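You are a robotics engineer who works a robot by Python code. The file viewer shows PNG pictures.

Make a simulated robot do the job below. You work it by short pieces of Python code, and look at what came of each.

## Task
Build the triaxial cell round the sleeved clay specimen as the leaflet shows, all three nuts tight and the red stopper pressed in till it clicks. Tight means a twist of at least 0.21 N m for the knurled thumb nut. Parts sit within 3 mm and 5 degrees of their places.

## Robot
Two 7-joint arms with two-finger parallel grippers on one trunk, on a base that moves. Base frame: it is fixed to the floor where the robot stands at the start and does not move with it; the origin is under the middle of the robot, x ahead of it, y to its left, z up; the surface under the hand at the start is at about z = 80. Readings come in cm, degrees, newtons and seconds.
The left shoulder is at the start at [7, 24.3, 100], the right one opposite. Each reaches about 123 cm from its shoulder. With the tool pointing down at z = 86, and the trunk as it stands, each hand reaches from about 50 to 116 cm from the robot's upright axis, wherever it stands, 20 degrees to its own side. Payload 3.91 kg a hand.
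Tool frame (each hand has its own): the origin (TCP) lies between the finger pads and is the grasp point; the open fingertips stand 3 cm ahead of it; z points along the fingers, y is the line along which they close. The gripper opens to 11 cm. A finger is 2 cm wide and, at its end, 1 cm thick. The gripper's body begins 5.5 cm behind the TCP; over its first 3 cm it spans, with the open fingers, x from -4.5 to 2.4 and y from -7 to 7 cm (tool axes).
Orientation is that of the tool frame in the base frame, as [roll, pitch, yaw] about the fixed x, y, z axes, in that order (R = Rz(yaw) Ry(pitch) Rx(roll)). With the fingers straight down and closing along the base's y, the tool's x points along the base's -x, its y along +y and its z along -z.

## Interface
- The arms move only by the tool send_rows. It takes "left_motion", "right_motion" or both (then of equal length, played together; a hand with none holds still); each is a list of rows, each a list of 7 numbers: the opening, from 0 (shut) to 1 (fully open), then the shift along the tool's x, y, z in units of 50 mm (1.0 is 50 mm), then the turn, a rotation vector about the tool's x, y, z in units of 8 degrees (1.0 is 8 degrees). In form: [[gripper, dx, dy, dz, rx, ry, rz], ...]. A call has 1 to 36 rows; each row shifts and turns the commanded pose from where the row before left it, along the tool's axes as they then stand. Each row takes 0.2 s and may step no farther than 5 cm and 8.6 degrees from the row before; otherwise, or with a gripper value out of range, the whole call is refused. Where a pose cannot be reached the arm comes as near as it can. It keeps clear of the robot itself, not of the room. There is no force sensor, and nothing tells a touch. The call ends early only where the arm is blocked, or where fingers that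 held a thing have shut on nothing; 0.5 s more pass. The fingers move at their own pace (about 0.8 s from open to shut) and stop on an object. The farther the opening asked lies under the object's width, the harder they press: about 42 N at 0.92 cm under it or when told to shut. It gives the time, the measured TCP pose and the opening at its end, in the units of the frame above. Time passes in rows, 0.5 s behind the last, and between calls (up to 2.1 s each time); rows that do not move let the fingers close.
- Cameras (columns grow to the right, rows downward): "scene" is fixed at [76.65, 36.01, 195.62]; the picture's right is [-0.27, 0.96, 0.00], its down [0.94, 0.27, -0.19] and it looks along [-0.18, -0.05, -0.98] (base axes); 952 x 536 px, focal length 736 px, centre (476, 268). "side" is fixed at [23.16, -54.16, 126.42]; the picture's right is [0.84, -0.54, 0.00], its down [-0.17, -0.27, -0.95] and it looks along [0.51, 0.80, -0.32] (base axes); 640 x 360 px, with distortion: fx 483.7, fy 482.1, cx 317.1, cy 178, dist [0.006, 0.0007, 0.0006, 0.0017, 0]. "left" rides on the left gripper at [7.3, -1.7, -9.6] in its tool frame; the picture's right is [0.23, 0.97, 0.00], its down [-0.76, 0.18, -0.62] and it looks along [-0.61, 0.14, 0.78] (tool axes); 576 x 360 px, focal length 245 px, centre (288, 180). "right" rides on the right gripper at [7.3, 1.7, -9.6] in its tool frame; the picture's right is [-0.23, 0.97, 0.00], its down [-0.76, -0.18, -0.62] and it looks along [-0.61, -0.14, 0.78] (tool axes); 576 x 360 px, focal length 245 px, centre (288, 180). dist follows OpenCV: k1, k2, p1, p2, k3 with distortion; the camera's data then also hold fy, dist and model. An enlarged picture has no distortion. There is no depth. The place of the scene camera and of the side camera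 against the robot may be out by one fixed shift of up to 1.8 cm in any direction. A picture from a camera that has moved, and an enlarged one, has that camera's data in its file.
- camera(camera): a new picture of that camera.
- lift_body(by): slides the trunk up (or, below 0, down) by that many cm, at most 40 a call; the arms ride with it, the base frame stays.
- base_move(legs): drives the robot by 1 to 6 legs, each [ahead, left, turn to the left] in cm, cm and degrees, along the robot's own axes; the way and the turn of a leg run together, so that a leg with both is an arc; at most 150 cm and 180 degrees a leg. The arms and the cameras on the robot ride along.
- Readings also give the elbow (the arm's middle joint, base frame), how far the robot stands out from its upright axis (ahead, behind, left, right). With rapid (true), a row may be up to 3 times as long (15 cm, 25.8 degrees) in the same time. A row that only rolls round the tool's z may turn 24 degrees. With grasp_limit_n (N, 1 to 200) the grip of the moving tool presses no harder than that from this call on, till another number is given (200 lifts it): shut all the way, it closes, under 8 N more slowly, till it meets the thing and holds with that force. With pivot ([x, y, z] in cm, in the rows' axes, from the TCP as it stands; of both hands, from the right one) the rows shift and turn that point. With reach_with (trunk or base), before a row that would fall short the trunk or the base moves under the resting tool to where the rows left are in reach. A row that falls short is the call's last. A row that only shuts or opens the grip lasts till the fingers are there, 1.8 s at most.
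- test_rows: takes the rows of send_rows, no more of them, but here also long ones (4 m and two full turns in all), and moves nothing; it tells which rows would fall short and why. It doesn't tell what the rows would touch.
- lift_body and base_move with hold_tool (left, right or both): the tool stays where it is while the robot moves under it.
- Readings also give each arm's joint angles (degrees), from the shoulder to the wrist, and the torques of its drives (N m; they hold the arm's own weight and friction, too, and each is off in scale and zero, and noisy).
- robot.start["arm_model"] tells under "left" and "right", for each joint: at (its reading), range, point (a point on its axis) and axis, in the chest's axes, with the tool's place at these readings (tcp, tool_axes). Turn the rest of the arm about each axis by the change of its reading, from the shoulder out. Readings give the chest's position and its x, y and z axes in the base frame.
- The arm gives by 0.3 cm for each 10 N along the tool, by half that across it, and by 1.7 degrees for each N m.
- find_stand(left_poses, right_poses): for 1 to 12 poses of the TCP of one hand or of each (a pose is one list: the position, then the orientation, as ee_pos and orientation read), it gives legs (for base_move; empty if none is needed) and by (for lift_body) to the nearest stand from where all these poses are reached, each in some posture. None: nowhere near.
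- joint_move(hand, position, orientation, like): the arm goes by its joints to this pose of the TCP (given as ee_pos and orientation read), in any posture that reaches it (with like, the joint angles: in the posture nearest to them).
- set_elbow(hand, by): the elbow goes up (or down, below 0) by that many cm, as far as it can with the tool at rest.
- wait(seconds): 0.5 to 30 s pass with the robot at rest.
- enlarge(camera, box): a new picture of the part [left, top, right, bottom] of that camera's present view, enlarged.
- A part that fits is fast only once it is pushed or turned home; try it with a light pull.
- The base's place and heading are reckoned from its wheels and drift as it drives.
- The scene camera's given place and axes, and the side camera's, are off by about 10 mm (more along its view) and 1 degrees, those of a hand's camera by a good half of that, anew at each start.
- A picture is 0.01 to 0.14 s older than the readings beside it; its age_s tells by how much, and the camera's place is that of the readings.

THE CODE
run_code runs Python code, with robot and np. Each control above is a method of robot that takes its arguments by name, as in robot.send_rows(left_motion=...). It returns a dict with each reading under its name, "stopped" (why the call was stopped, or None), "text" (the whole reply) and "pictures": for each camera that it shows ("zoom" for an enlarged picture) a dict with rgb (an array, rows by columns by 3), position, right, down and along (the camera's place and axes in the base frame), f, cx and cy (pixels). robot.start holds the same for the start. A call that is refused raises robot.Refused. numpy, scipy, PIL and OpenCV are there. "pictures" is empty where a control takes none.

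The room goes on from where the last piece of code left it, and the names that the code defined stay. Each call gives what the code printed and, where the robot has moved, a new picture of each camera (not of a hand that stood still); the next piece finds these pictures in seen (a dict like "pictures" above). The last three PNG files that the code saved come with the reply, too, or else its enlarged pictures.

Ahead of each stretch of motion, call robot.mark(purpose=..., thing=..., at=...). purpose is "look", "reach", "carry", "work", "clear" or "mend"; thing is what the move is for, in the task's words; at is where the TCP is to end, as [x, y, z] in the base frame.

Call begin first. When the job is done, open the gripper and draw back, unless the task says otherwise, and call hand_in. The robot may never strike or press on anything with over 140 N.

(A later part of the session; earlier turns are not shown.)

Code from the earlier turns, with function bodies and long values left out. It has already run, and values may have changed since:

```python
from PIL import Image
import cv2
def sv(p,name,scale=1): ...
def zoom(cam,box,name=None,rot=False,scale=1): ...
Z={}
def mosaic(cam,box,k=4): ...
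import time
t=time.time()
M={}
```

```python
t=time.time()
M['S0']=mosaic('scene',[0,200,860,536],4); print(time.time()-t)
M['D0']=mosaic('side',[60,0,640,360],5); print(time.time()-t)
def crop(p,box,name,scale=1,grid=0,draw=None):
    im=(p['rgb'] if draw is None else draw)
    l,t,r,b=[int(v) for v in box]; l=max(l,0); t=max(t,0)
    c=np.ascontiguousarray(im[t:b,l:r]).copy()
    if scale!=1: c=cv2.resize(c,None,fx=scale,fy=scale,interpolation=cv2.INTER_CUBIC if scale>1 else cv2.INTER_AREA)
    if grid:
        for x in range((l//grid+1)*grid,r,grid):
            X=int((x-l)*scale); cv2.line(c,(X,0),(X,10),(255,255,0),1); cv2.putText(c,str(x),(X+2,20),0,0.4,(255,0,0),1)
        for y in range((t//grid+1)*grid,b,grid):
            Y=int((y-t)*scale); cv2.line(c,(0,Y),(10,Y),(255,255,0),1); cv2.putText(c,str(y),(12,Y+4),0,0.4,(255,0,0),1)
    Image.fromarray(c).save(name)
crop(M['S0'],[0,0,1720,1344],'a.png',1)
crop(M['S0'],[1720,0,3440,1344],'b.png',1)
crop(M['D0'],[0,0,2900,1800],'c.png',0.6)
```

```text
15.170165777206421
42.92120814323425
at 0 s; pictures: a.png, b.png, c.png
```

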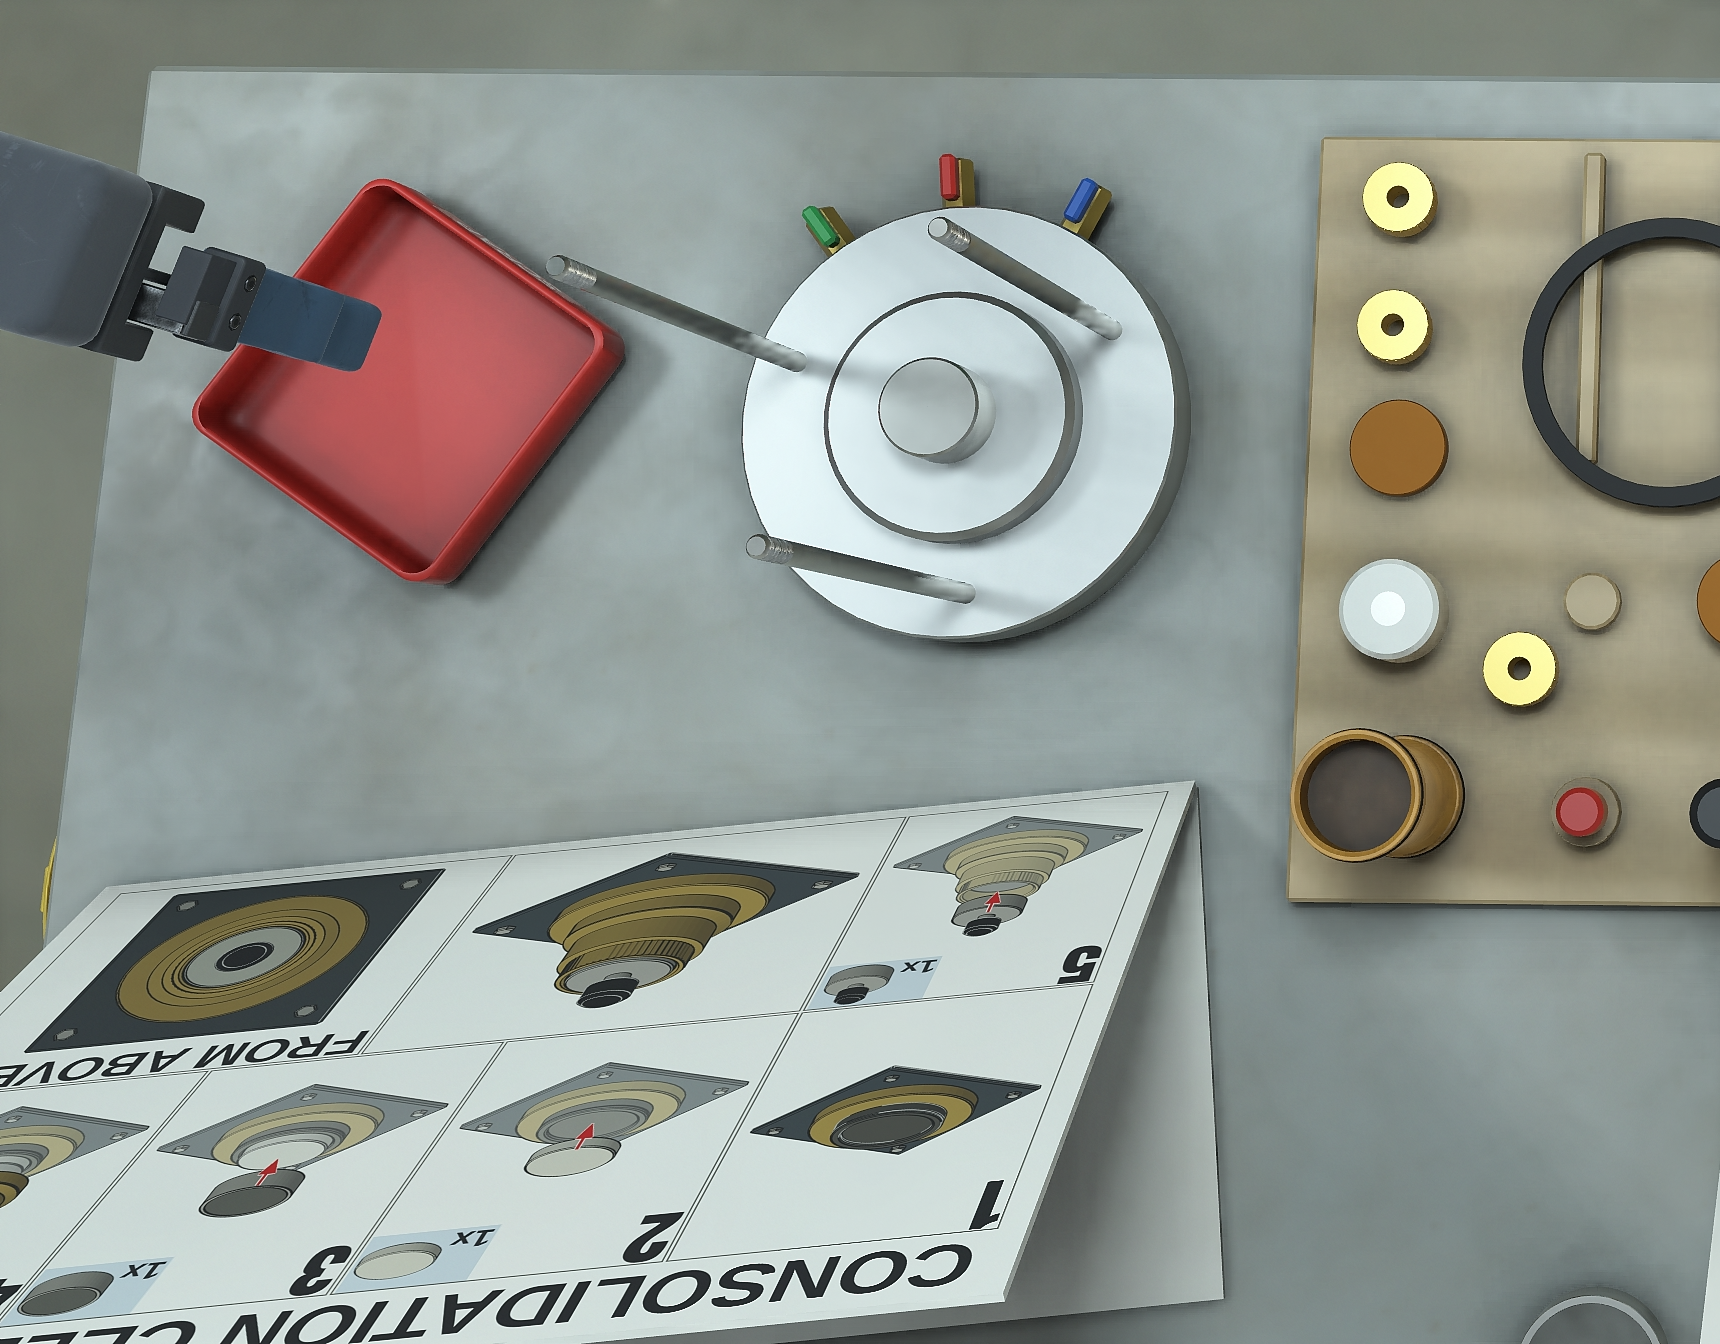

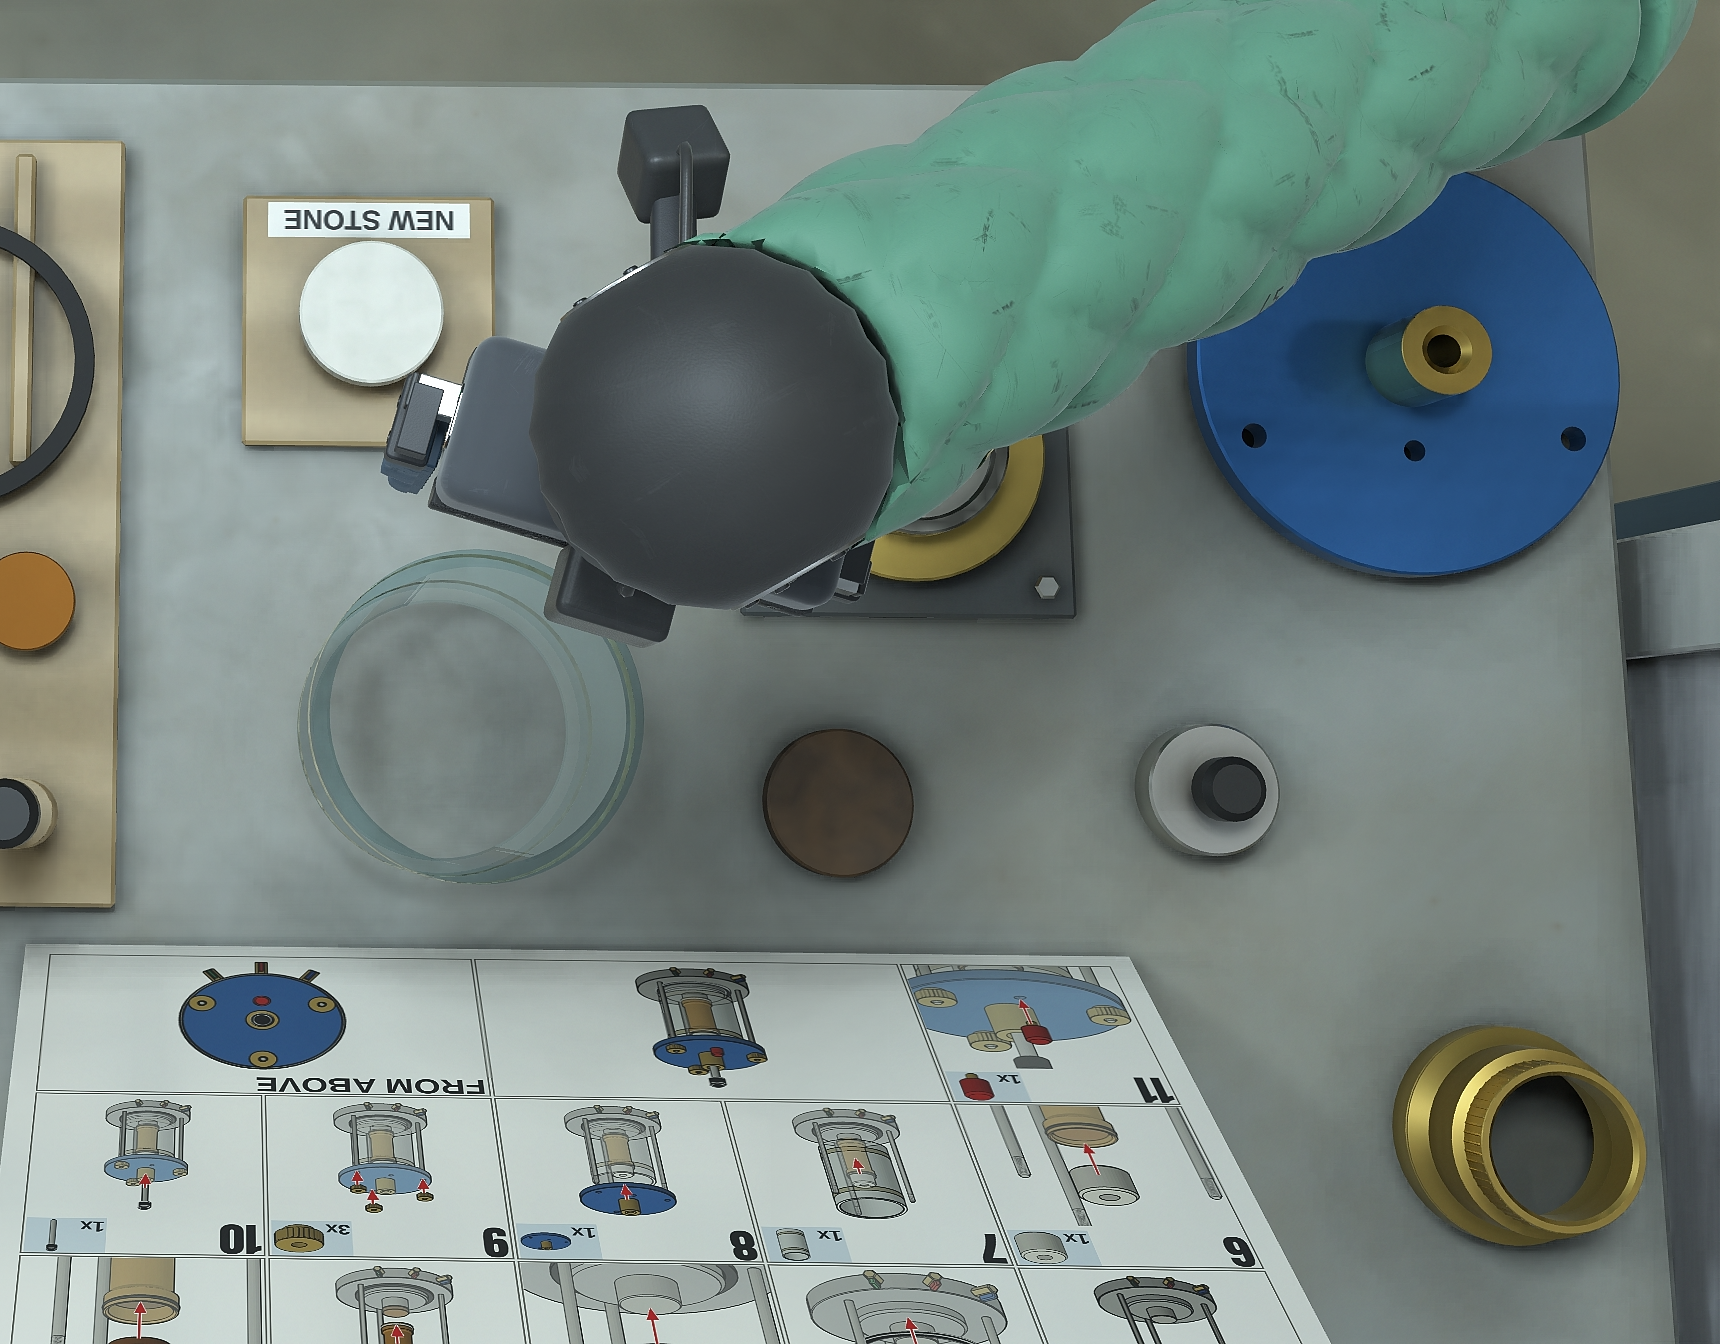

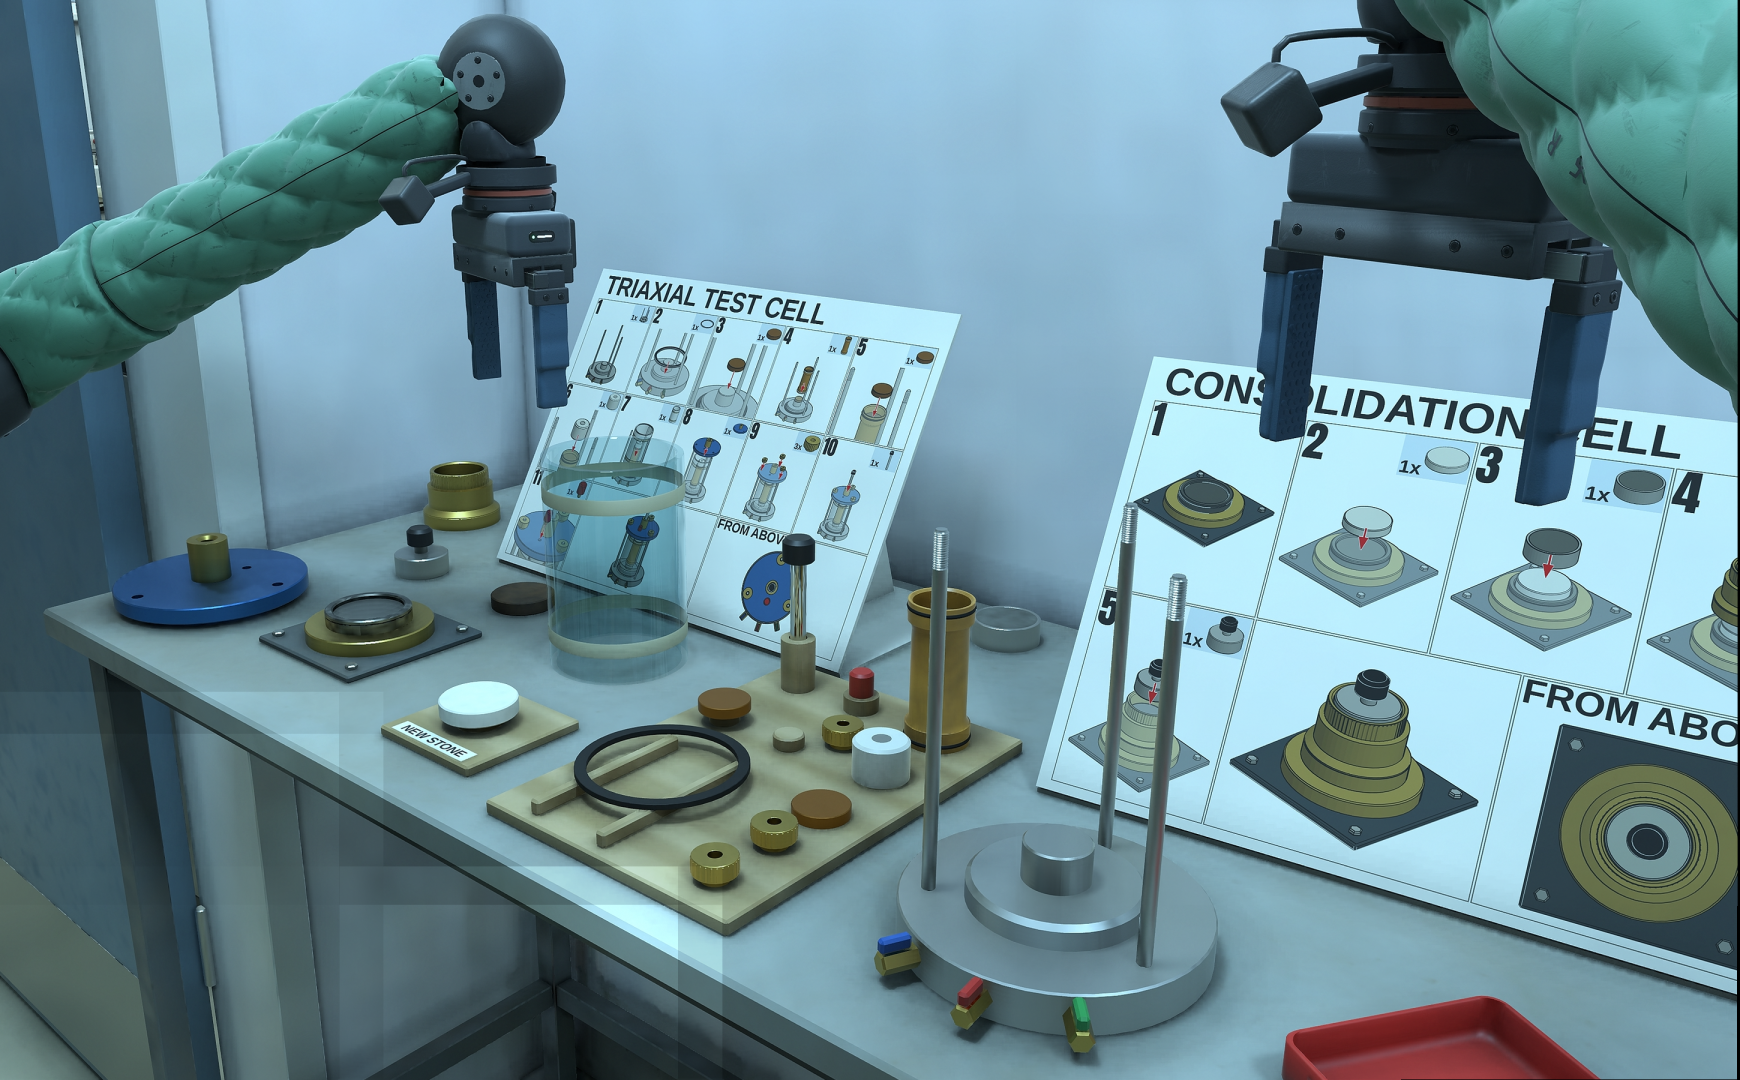

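```python
from scipy.spatial.transform import Rotation as Rot
from scipy.optimize import least_squares
np.set_printoptions(precision=3,suppress=True,linewidth=160)
def RPY(o): return Rot.from_euler('xyz',o,degrees=True).as_matrix()
def orth(A):
    u,s,vt=np.linalg.svd(A); return u@vt
def camR(p): return orth(np.stack([p['right'],p['down'],p['along']],1))
st=robot.start
print(st['left_ee_pos'],st['left_orientation'])
for h,k in (('left','L0'),('right','R0')):
    R=RPY(st[h+'_orientation']); print(R.T@(M[k]['position']-np.array(st[h+'_ee_pos'])),'\n',R.T@camR(M[k]))
# correction of each camera in its own axes: [t(3) cm, r(3) deg]
COR={c:np.zeros(6) for c in ('scene','side','left','right')}
def campose(p,cor=None):
    c=(COR if cor is None else cor)[p['cam']]
    if '_R' not in p: p['_R']=camR(p)
    R=p['_R']; P=p['position']+R@c[:3]; R=R@Rot.from_rotvec(np.radians(c[3:])).as_matrix()
    d=p.get('d') if cor is None else cor.get(id(p))
    if d is not None:
        P=P+d[:3]; R=Rot.from_rotvec(np.radians(d[3:])).as_matrix()@R
    return P,R
def proj(p,X,cor=None,pose=None):
    P,R=campose(p,cor) if pose is None else pose
    q=(np.asarray(X,float)-P)@R
    return np.stack([p['cx']+p['f']*q[...,0]/q[...,2],p['cy']+p['f']*q[...,1]/q[...,2]],-1)
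def ray(p,uv):
    P,R=campose(p); uv=np.asarray(uv,float)
    d=np.stack([(uv[...,0]-p['cx'])/p['f'],(uv[...,1]-p['cy'])/p['f'],np.ones(uv.shape[:-1])],-1)@R.T
    return P,d/np.linalg.norm(d,axis=-1,keepdims=True)
def onz(p,uv,z):
    P,d=ray(p,uv); return P+d*((z-P[2])/d[...,2])[...,None]
def tri(obs):
    A=np.zeros((3,3));b=np.zeros(3)
    for p,uv in obs:
        P,d=ray(p,uv); Q=np.eye(3)-np.outer(d,d); A+=Q; b+=Q@P
    return np.linalg.solve(A,b)
def D(x,y): return (x/.6,y/.6)
PT={
'rodA':{'S0':(555.5,266),'D0':D(1179,576),'R0':(1162,66)},
'rodB':{'S0':(938,228),'D0':D(941,530)},
'rodC':{'S0':(756,546),'D0':D(1131,505),'R0':(1547,273)},
'nut1':{'S0':(1398,197),'D0':D(715,854.5)},
'nut2':{'S0':(1392.5,324.5),'D0':D(774,821.5)},
'nut3':{'S0':(1519,668.5),'D0':D(843,724),'L0':(249.5,317.5)},
'cap':{'S0':(1387.5,608.5),'D0':D(881.5,738.5),'L0':(91,285)},
'stA':{'S0':(1397,447),'D0':D(821.5,803)},
'stB':{'S0':(1746,600),'D0':D(724.5,699),'L0':(406,249)},
'post':{'S0':(1591,601),'D0':D(789,735),'L0':(283,249)},
'spec':{'S0':(1356,795),'D0':D(942,600),'L0':(72,517)},
'bush':{'S0':(3167,350),'D0':D(207,538)},
'h1':{'S0':(2974,435),'D0':D(277.5,584.5)},
'vent':{'S0':(3135,450.5),'D0':D(246,567.5)},
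'bolt1':{'S0':(2767.5,587),'L0':(1321,168)},
'bolt2':{'L0':(1074,181),'D0':D(461,628)},
'l1c':{'S0':(1982,1019.5),'D0':D(772,587),'L0':(680,546)},
'l1r':{'S0':(1982,1000.5),'D0':D(766.5,601.5),'L0':(681,525)},
'l2c':{'S0':(245,957),'D0':D(1648,842),'R0':(899,566)},
'l2a':{'S0':(445,869),'D0':D(1520,906),'R0':(942,460)},
'l2b':{'S0':(320,1023),'D0':D(1561,725),'R0':(1000,604)},
'l2d':{'S0':(672,853),'D0':D(1354,849),'R0':(1073,393)},
'l2e':{'S0':(473,931),'D0':D(1478,799),'R0':(1015,501)},
'l2k':{'S0':(1194,781),'D0':D(1037,788),'R0':(1419,165)},
'l2t':{'S0':(1003,1301),'D0':D(1154,357)},
'knob':{'S0':(2956,789),'L0':(1422,358),'D0':D(420,528)},
'collar':{'S0':(3288,1153),'L0':(1536,574),'D0':D(458.5,467)},
'ped':{'S0':(928,406),'D0':D(1058,841)},
}
def toolpt(s,h,x): return np.array(s[h+'_ee_pos'])+RPY(s[h+'_orientation'])@np.array(x,float)
KN=[('L0',toolpt(st,'left',[1,-5.5,3]),(560,324)),('L0',toolpt(st,'left',[-1,-5.5,3]),(561,417)),('L0',toolpt(st,'left',[1,5.5,3]),(1114,445)),('L0',toolpt(st,'left',[-1,5.5,3]),(1077,517)),
('R0',toolpt(st,'right',[1,-5.5,3]),(548,467)),('R0',toolpt(st,'right',[-1,-5.5,3]),(592,544)),('R0',toolpt(st,'right',[1,5.5,3]),(1147,344)),('R0',toolpt(st,'right',[-1,5.5,3]),(1146,440)),
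('D0',toolpt(st,'left',[0,-6,3]),D(552,407)),('D0',toolpt(st,'left',[0,6,3]),D(486,378)),
('D0',toolpt(st,'right',[0,-6,3]),D(1541,502)),('D0',toolpt(st,'right',[0,6,3]),D(1282,438)),('S0',toolpt(st,'right',[0,6.5,3]),(371,340))]
cams=['scene','side','left','right']; names=list(PT)
X0=np.array([tri([(M[k],v) for k,v in PT[n].items()]) for n in names])
def res(x):
    cor={c:x[6*i:6*i+6] for i,c in enumerate(cams)}; X=x[24:].reshape(-1,3); r=[]
    ps={k:campose(M[k],cor) for k in M}
    for n,Xn in zip(names,X):
        for k,uv in PT[n].items(): r+=list((proj(M[k],Xn,pose=ps[k])-uv)/1.0)
    for k,Xk,uv in KN: r+=list((proj(M[k],Xk,pose=ps[k])-uv)/3)
    for c in cams:
        s=[1.5,1.5,2,1,1,1] if c in('scene','side') else [.5,.5,.7,.6,.6,.6]
        r+=list(cor[c]/s)
    return np.array(r)
s=least_squares(res,np.r_[np.zeros(24),X0.ravel()],loss='soft_l1')
for i,c in enumerate(cams): COR[c]=s.x[6*i:6*i+6].copy(); print(c,COR[c])
XP=dict(zip(names,s.x[24:].reshape(-1,3)))
for n in names: print(n,XP[n],[ (k,(proj(M[k],XP[n])-uv).round(1).tolist()) for k,uv in PT[n].items()])
for k,Xk,uv in KN: print(k,proj(M[k],Xk)-uv)
```

```text
[65.14, 45.19, 105.35] [-180.0, -0.1, 180.0]
[ 7.257 -1.64  -9.547] 
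 [[ 0.228 -0.762 -0.606]
 [ 0.974  0.179  0.142]
 [ 0.    -0.623  0.782]]
[ 7.137  1.633 -9.66 ] 
 [[-0.228 -0.761 -0.607]
 [ 0.974 -0.179 -0.142]
 [-0.    -0.623  0.782]]
scene [ 0.09   0.667 -0.149 -0.469 -0.741 -0.548]
side [0.585 0.838 1.026 0.377 0.263 0.106]
left [ 0.248  0.237 -0.44  -0.053  0.469  0.262]
right [ 0.438 -0.503  0.67   0.186  0.115 -0.335]
rodA [ 73.528 -11.196 102.897] [('S0', [-0.8, 0.6]), ('D0', [0.1, 0.2]), ('R0', [0.2, -0.4])]
rodB [ 68.829   0.225 102.838] [('S0', [0.0, -0.0]), ('D0', [0.0, -0.0])]
rodC [ 80.106  -1.837 102.814] [('S0', [-0.1, -0.5]), ('D0', [-0.2, 0.7]), ('R0', [0.3, 0.7])]
nut1 [60.652  9.284 82.391] [('S0', [0.2, -0.2]), ('D0', [0.2, -0.0])]
nut2 [65.538 10.672 82.374] [('S0', [0.2, -0.2]), ('D0', [0.2, -0.0])]
nut3 [76.828 19.506 82.3  ] [('S0', [0.3, 0.2]), ('D0', [0.4, -0.1]), ('L0', [-0.1, -0.5])]
cap [76.099 14.213 83.56 ] [('S0', [0.6, 0.2]), ('D0', [0.1, 0.2]), ('L0', [-0.4, 0.1])]
stA [70.01  12.187 81.601] [('S0', [0.1, -0.1]), ('D0', [0.1, -0.0])]
stB [71.881 27.048 82.49 ] [('S0', [-0.6, 0.1]), ('D0', [-0.2, -0.2]), ('L0', [0.3, -0.2])]
post [73.551 21.265 81.591] [('S0', [0.2, -0.4]), ('D0', [-0.1, 0.3]), ('L0', [-0.2, 0.8])]
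spec [82.664 16.609 91.055] [('S0', [-1.2, -0.6]), ('D0', [-0.9, 0.3]), ('L0', [0.5, 1.6])]
bush [47.772 75.988 85.215] [('S0', [-0.1, 0.1]), ('D0', [-0.2, -0.0])]
h1 [52.18  70.859 81.539] [('S0', [-0.1, 0.2]), ('D0', [-0.4, -0.1])]
vent [50.991 76.962 81.542] [('S0', [0.1, -0.2]), ('D0', [0.3, 0.1])]
bolt1 [60.082 64.696 81.132] [('S0', [0.5, -0.5]), ('L0', [-0.6, 0.3])]
bolt2 [63.027 54.834 80.465] [('L0', [0.5, -0.7]), ('D0', [2.0, -0.1])]
l1c [84.178 40.048 84.481] [('S0', [0.1, 0.8]), ('D0', [-0.6, -0.2]), ('L0', [-1.0, -0.8])]
l1r [83.575 39.888 83.397] [('S0', [0.1, 0.4]), ('D0', [-0.0, -0.4]), ('L0', [-0.3, -1.1])]
l2c [100.069 -21.488  85.876] [('S0', [0.1, 0.1]), ('D0', [0.0, -0.1]), ('R0', [-0.3, -0.3])]
l2a [ 95.75  -17.708  81.434] [('S0', [0.0, 0.2]), ('D0', [-0.0, -0.1]), ('R0', [-0.3, -0.3])]
l2b [100.475 -15.767  90.301] [('S0', [0.4, -0.2]), ('D0', [0.5, -0.0]), ('R0', [0.4, 0.1])]
l2d [92.641 -9.41  81.851] [('S0', [-0.1, -0.1]), ('D0', [0.1, 0.1]), ('R0', [0.5, 0.0])]
l2e [ 96.809 -13.827  85.87 ] [('S0', [-0.6, -0.2]), ('D0', [-0.5, 0.6]), ('R0', [0.8, 1.5])]
l2k [84.523  8.435 80.195] [('S0', [0.2, 0.3]), ('D0', [-0.1, -0.8]), ('R0', [-2.1, -0.6])]
l2t [ 98.575  14.239 106.23 ] [('S0', [0.5, -0.2]), ('D0', [1.0, -0.2])]
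knob [65.863 72.419 83.962] [('S0', [-0.7, 0.4]), ('L0', [0.4, 0.3]), ('D0', [-1.3, 0.2])]
collar [75.165 86.325 85.21 ] [('S0', [0.0, -0.3]), ('L0', [0.2, 1.0]), ('D0', [0.2, 0.9])]
ped [73.83  -4.417 85.809] [('S0', [0.1, -0.1]), ('D0', [0.1, -0.0])]
L0 [ 0.907 -0.116]
L0 [1.904 0.992]
L0 [ 0.028 -4.251]
L0 [-2.204 -0.331]
R0 [ 0.363 -2.198]
R0 [3.071 0.766]
R0 [-4.342 -1.198]
R0 [-4.097  2.59 ]
D0 [-0.735 -6.469]
D0 [ 1.293 -6.73 ]
D0 [-3.177 -1.422]
D0 [-0.553 -1.88 ]
S0 [-0.554  1.081]
at 0 s; pictures: none, as the robot has not moved
```

```python
from scipy.ndimage import map_coordinates, gaussian_filter
def circ(c,a,Rm=None):
    a=np.asarray(a); q=np.stack([c[3]*np.cos(a),c[3]*np.sin(a),0*a],-1)
    if Rm is not None: q=q@Rm.T
    return q+np.asarray(c[:3])
def samp(p,uv):
    if '_g' not in p: p['_g']=cv2.GaussianBlur(p['rgb'].astype(np.float32),(0,0),0.8)
    return np.stack([map_coordinates(p['_g'][...,k],[uv[...,1]-0.5,uv[...,0]-0.5],order=1,mode='nearest') for k in range(3)],-1)
def edges(p,c,w=4,rng=None,n=90,thr=3,Rm=None,pol=0):
    """edge points near the circle; rng = (a0,a1) deg relative to direction toward the camera"""
    P,_=campose(p); v=P-np.asarray(c[:3]); 
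    if Rm is not None: v=Rm.T@v
    a0=np.arctan2(v[1],v[0])
    a=a0+(np.linspace(0,2*np.pi,n,endpoint=False) if rng is None else np.radians(np.linspace(rng[0],rng[1],n)))
    uv=proj(p,circ(c,a,Rm)); t=proj(p,circ(c,a+1e-3,Rm))-uv; t/=np.linalg.norm(t,axis=1,keepdims=True); nn=np.stack([t[:,1],-t[:,0]],1)
    nn*=np.sign(((uv-proj(p,c[:3]))*nn).sum(1))[:,None]
    s=np.arange(-w,w+.01,.25); q=uv[:,None]+s[None,:,None]*nn[:,None]
    dv=samp(p,q+.5*nn[:,None])-samp(p,q-.5*nn[:,None])
    g=np.linalg.norm(dv,axis=-1) if pol==0 else pol*dv.sum(-1)/1.73
    i=g.argmax(1); H,W=p['rgb'].shape[:2]
    ok=(g.max(1)>thr)&(i>0)&(i<len(s)-1)&(uv[:,0]>w+2)&(uv[:,0]<W-w-2)&(uv[:,1]>w+2)&(uv[:,1]<H-w-2)
    return q[np.arange(len(a)),i][ok]
def cdist(p,c,uv,pose=None,Rm=None):
    """signed pixel distance of uv from the projected circle"""
    P,R=campose(p) if pose is None else pose
    P=P-np.asarray(c[:3])
    if Rm is not None: P=Rm.T@P; R=Rm.T@R
    def rr(uv):
        d=np.stack([(uv[:,0]-p['cx'])/p['f'],(uv[:,1]-p['cy'])/p['f'],np.ones(len(uv))],-1)@R.T
        X=P+d*(-P[2]/d[:,2])[:,None]; return np.hypot(X[:,0],X[:,1])
    r0=rr(uv); gx=rr(uv+[.01,0])-r0; gy=rr(uv+[0,.01])-r0
    return (r0-c[3])/(np.hypot(gx,gy)*100)
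def fitc(c,views,free=(0,1,2,3),ws=(6,3,2),Rm=None,ret=False,verbose=None):
    c=np.array(c,float); free=list(free)
    for w in ws:
        E=[(v[0],edges(v[0],c,w,v[1] if len(v)>1 else None,Rm=Rm,pol=v[2] if len(v)>2 else 0)) for v in views]
        def f(x):
            cc=c.copy(); cc[free]=x
            return np.concatenate([cdist(p,cc,e,Rm=Rm) for p,e in E if len(e)])
        s=least_squares(f,c[free],loss='cauchy',f_scale=.5); c[free]=s.x
    if verbose: print(verbose,c,[(len(e),round(float(np.median(np.abs(cdist(p,c,e,Rm=Rm)))),2) if len(e) else None) for p,e in E])
    return (c,E) if ret else c
def over(p,cs=(),name='a.png',box=None,scale=1,pts=(),lines=(),grid=0,pad=40):
    allp=[proj(p,circ(c[0],np.linspace(0,6.283,72),c[1]) if isinstance(c,tuple) and len(c)==2 else circ(c,np.linspace(0,6.283,72))) for c in cs]
    H,W=p['rgb'].shape[:2]
    if box is None:
        if len(allp):
            A=np.concatenate(allp); box=[max(0,A[:,0].min()-pad),max(0,A[:,1].min()-pad),min(W,A[:,0].max()+pad),min(H,A[:,1].max()+pad)]
        else: box=[0,0,W,H]
    l,t,r,b=[int(v) for v in box]; l=max(l,0); t=max(t,0)
    im=cv2.resize(np.ascontiguousarray(p['rgb'][t:b,l:r]).astype(np.uint8),None,fx=scale,fy=scale,interpolation=cv2.INTER_CUBIC if scale>=1 else cv2.INTER_AREA)
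    T=lambda q:(int(((q[0]-l)*scale-.5)*16),int(((q[1]-t)*scale-.5)*16))
    for A in allp:
        for q in A: cv2.circle(im,T(q),14,(255,0,255),-1,cv2.LINE_AA,4)
    for X in pts: cv2.circle(im,T(proj(p,X)),40,(255,0,0),1,cv2.LINE_AA,4)
    for X,Y in lines: cv2.line(im,T(proj(p,X)),T(proj(p,Y)),(0,255,0),1,cv2.LINE_AA,4)
    if grid:
        for x in range((l//grid+1)*grid,r,grid):
            X=int((x-l)*scale); cv2.line(im,(X,0),(X,10),(255,255,0),1); cv2.putText(im,str(x),(X+2,20),0,0.4,(255,0,0),1)
        for y in range((t//grid+1)*grid,b,grid):
            Y=int((y-t)*scale); cv2.line(im,(0,Y),(10,Y),(255,255,0),1); cv2.putText(im,str(y),(12,Y+4),0,0.4,(255,0,0),1)
    Image.fromarray(im).save(name); return (l,t,scale)
S0,D0,L0,R0=M['S0'],M['D0'],M['L0'],M['R0']
def rad(n,uv): return np.linalg.norm(onz(S0,uv,XP[n][2])-XP[n])
C={}
FAR=(95,265)
C['stA']=fitc([*XP['stA'],rad('stA',(1350,447))],[(S0,),(D0,FAR),(L0,FAR)],verbose='stA')
C['stB']=fitc([*XP['stB'],1.9],[(S0,),(D0,FAR),(L0,FAR)],verbose='stB')
for n in ('nut1','nut2','nut3'):
    C[n]=fitc([*XP[n],.45],[(S0,),(D0,),(L0,)],verbose=n,ws=(3,2))
    C[n+'o']=fitc([*XP[n],1.4],[(S0,),(D0,FAR),(L0,FAR)],verbose=n+'o',ws=(3,2))
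C['capd']=fitc([*XP['cap'],.65],[(S0,),(D0,),(L0,)],verbose='capd')
C['cap']=fitc([*XP['cap'],1.9],[(S0,FAR),(D0,FAR),(L0,FAR)],verbose='cap')
C['speci']=fitc([*XP['spec'],rad('spec',(1301,795))],[(S0,),(D0,),(L0,)],verbose='speci',ws=(3,2))
C['speco']=fitc([*XP['spec'],rad('spec',(1293,795))],[(S0,FAR),(D0,FAR),(L0,FAR)],verbose='speco',ws=(3,2))
C['ped']=fitc([*XP['ped'],1.8],[(S0,None,-1),(D0,FAR)],verbose='ped',ws=(3,2))
X=tri([(S0,(958,423)),(D0,D(1057,904))]); print(X)
C['plate']=fitc([*X,8.5],[(S0,None,-1),(D0,FAR),(R0,None,-1)],verbose='plate',ws=(12,6,3,2))
X=tri([(S0,(947,415)),(D0,D(1056,879))]); print(X)
C['spig']=fitc([*X,4.6],[(S0,None,-1),(D0,FAR),(R0,None,-1)],verbose='spig',ws=(8,6,3,2))
X=tri([(S0,(1668,362)),(D0,D(662,763))]); print(X)
C['ringo']=fitc([*X,5.7],[(S0,FAR,1),(D0,FAR,1),(L0,FAR,1)],verbose='ringo',ws=(8,6,3,2))
C['ringi']=fitc([*X,4.95],[(S0,(-85,85),-1),(D0,(-80,80),-1),(L0,(-80,80),-1)],verbose='ringi',ws=(8,6,3,2))
C['ringb']=fitc(C['ringo']-[0,0,.5,0],[(D0,(-80,80),1)],free=(2,),verbose='ringb',ws=(8,6,3,2))
over(S0,C.values(),'a.png',scale=1.5); over(D0,C.values(),'b.png',scale=1.5)
crop(D0,[850,1100,1450,1500],'c.png',2.5,50)
```

```text
stA [69.993 12.182 81.568  1.861] [(89, 0.3), (90, 0.23), (25, 0.77)]
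stB [71.927 27.094 82.476  1.899] [(58, 0.41), (90, 0.29), (90, 0.18)]
nut1 [60.649  9.278 82.387  0.438] [(90, 0.24), (90, 0.27), (0, None)]
nut1o [60.652  9.281 82.4    1.368] [(90, 0.23), (90, 0.24), (0, None)]
nut2 [65.558 10.678 82.381  0.439] [(90, 0.25), (90, 0.28), (0, None)]
nut2o [65.559 10.681 82.387  1.372] [(90, 0.24), (89, 0.24), (0, None)]
nut3 [76.836 19.522 82.326  0.433] [(90, 0.29), (90, 0.24), (90, 0.26)]
nut3o [76.833 19.52  82.339  1.37 ] [(90, 0.23), (82, 0.23), (90, 0.49)]
capd [76.108 14.222 83.566  0.645] [(90, 0.25), (90, 0.25), (90, 0.25)]
cap [76.107 14.223 83.361  1.907] [(90, 0.2), (66, 0.41), (89, 0.2)]
speci [82.699 16.64  91.017  1.948] [(90, 0.29), (69, 0.6), (90, 0.41)]
speco [82.679 16.651 91.209  2.125] [(74, 0.16), (66, 0.34), (2, 0.34)]
ped [73.862 -4.416 85.826  1.8  ] [(90, 0.17), (59, 0.29)]
[74.004 -4.494 81.94 ]
plate [73.869 -4.438 82.198  8.408] [(87, 0.23), (73, 0.26), (40, 0.25)]
[73.87  -4.44  83.501]
spig [73.867 -4.432 83.609  4.56 ] [(90, 0.24), (57, 0.24), (34, 0.26)]
[63.844 21.414 82.089]
ringo [63.837 21.411 82.117  5.705] [(90, 0.24), (84, 0.23), (43, 0.25)]
ringi [63.837 21.417 82.158  4.925] [(90, 0.24), (79, 0.23), (35, 1.08)]
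ringb [63.837 21.411 81.802  5.705] [(87, 0.25)]
at 0 s; pictures: a.png, b.png, c.png
```

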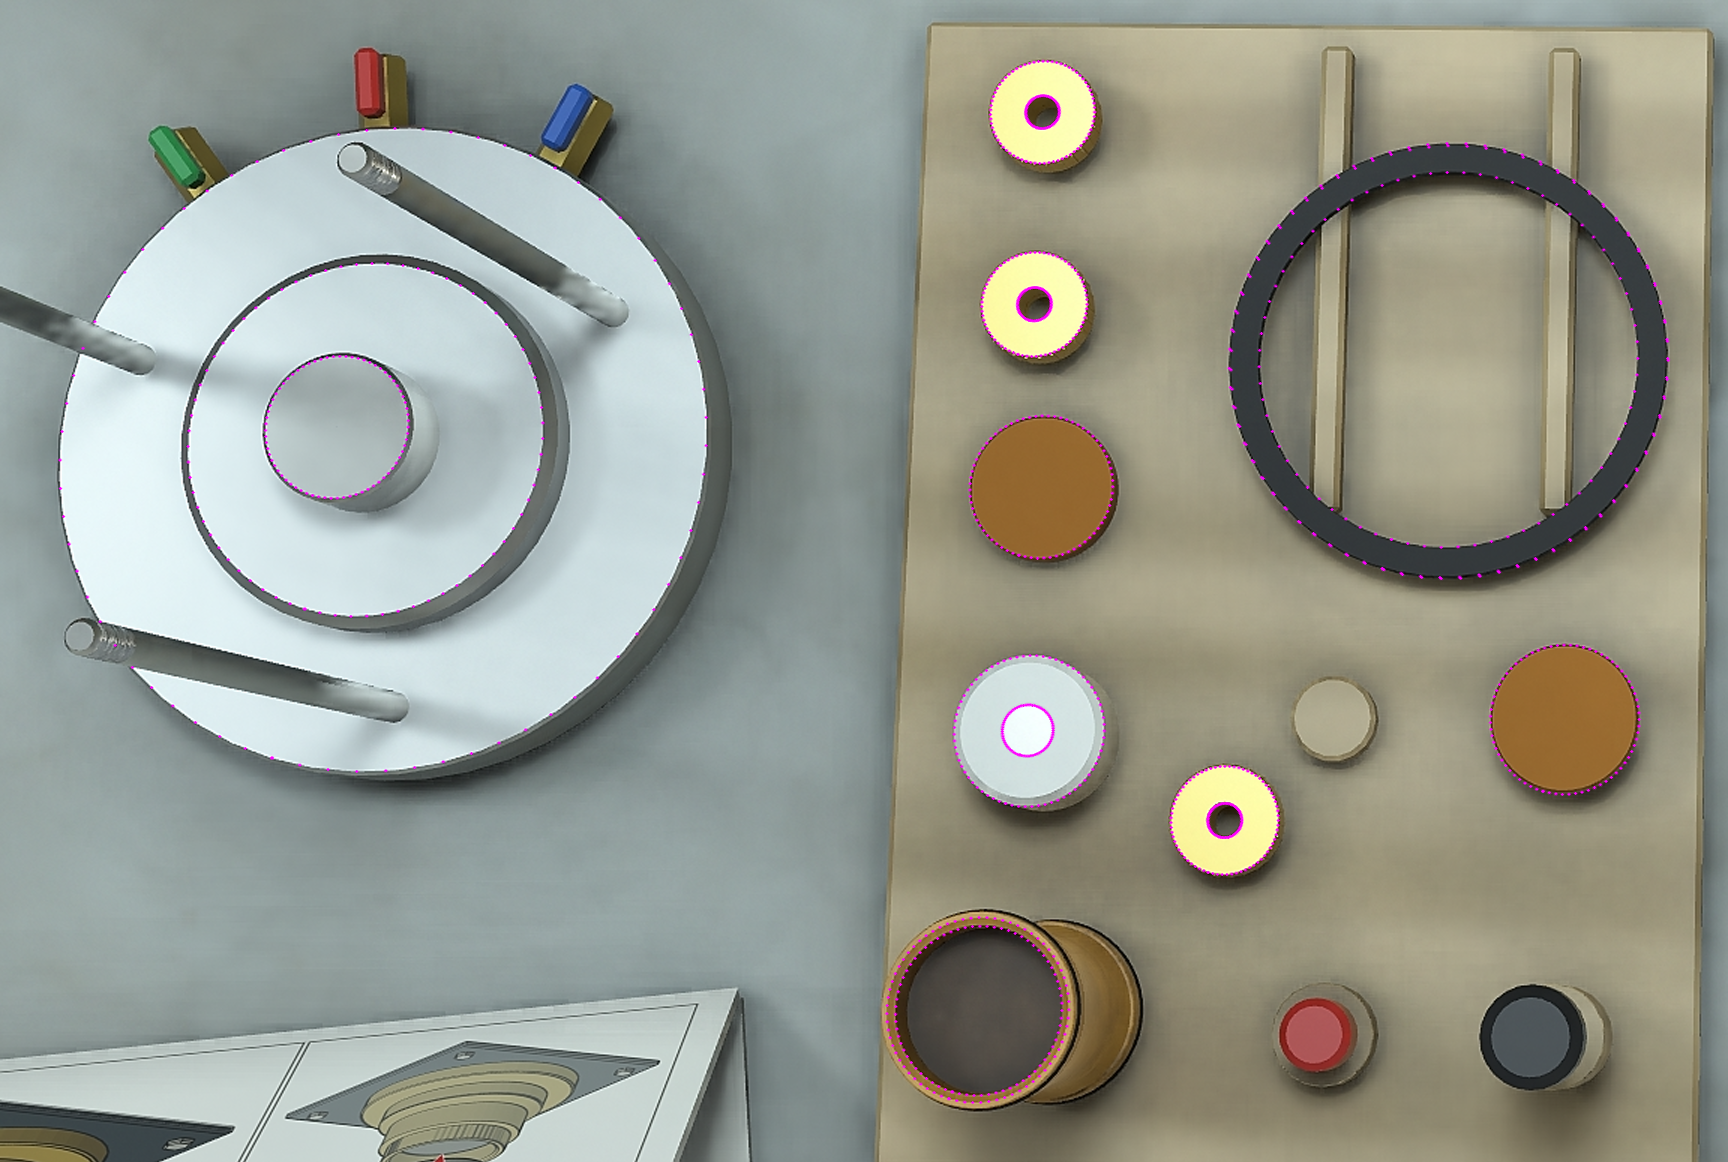

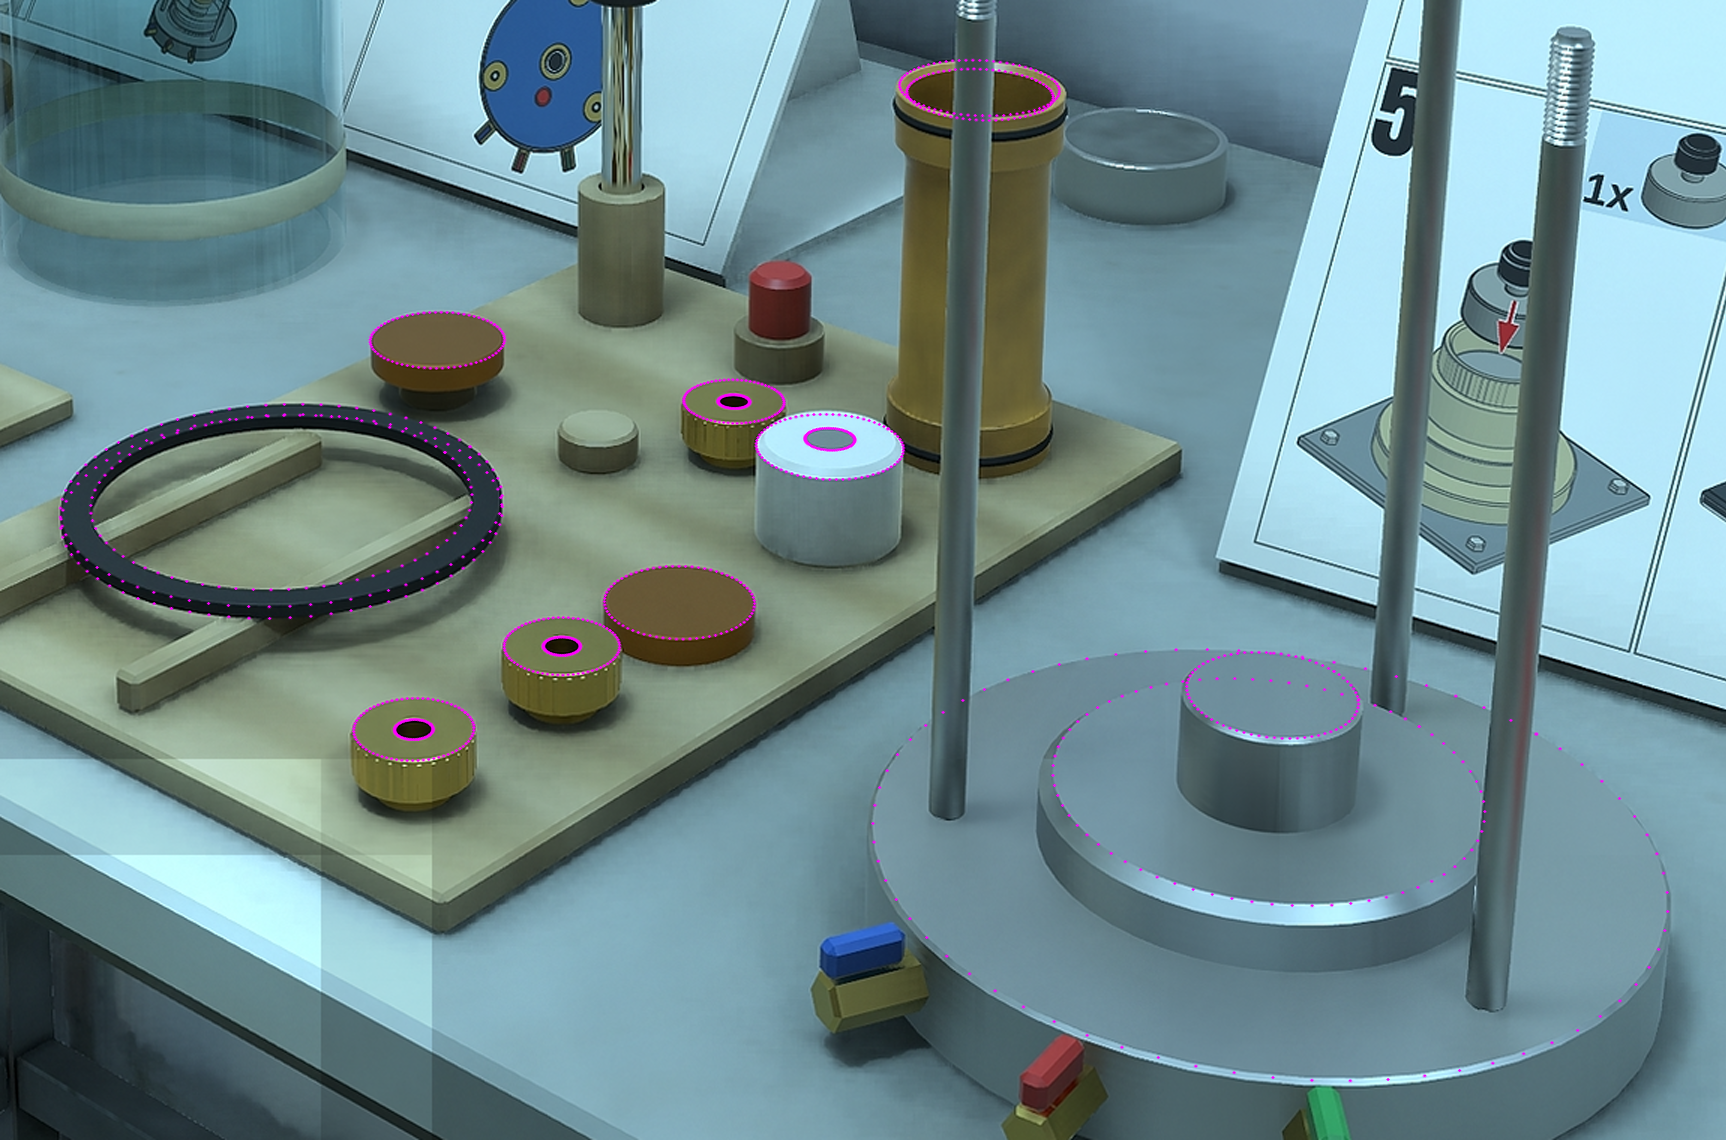

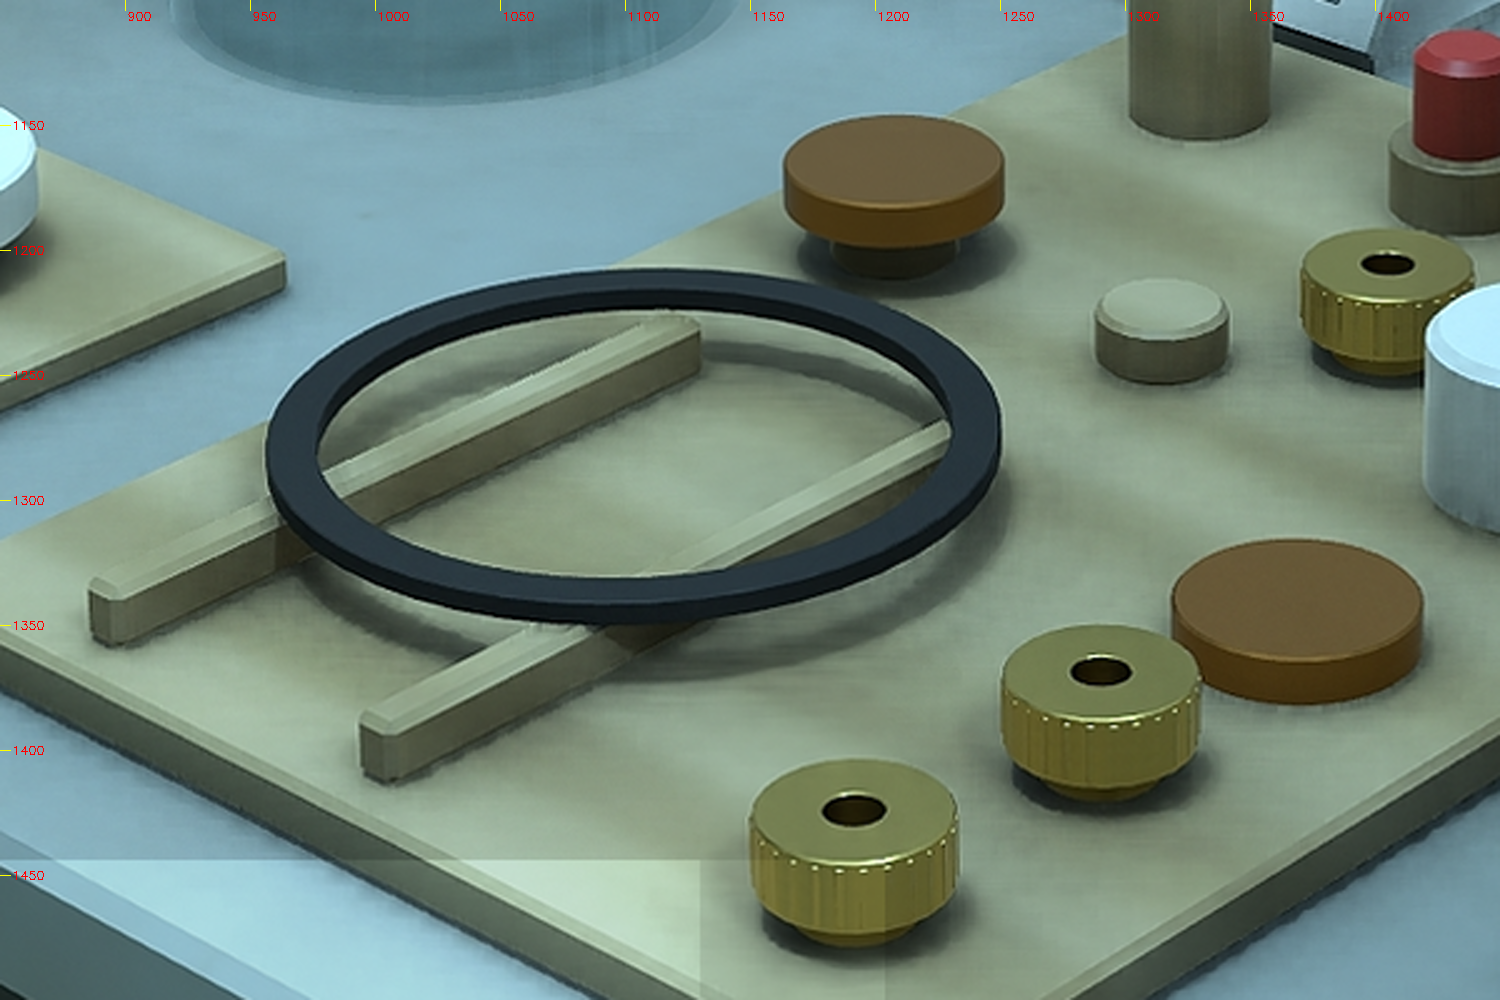

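```python
crop(D0,[860,690,1200,1170],'a.png',2.5,50)
crop(D0,[160,860,540,1070],'b.png',4,50)
crop(D0,[1270,860,1680,1330],'c.png',3,50)
```

```text
at 0 s; pictures: a.png, b.png, c.png
```

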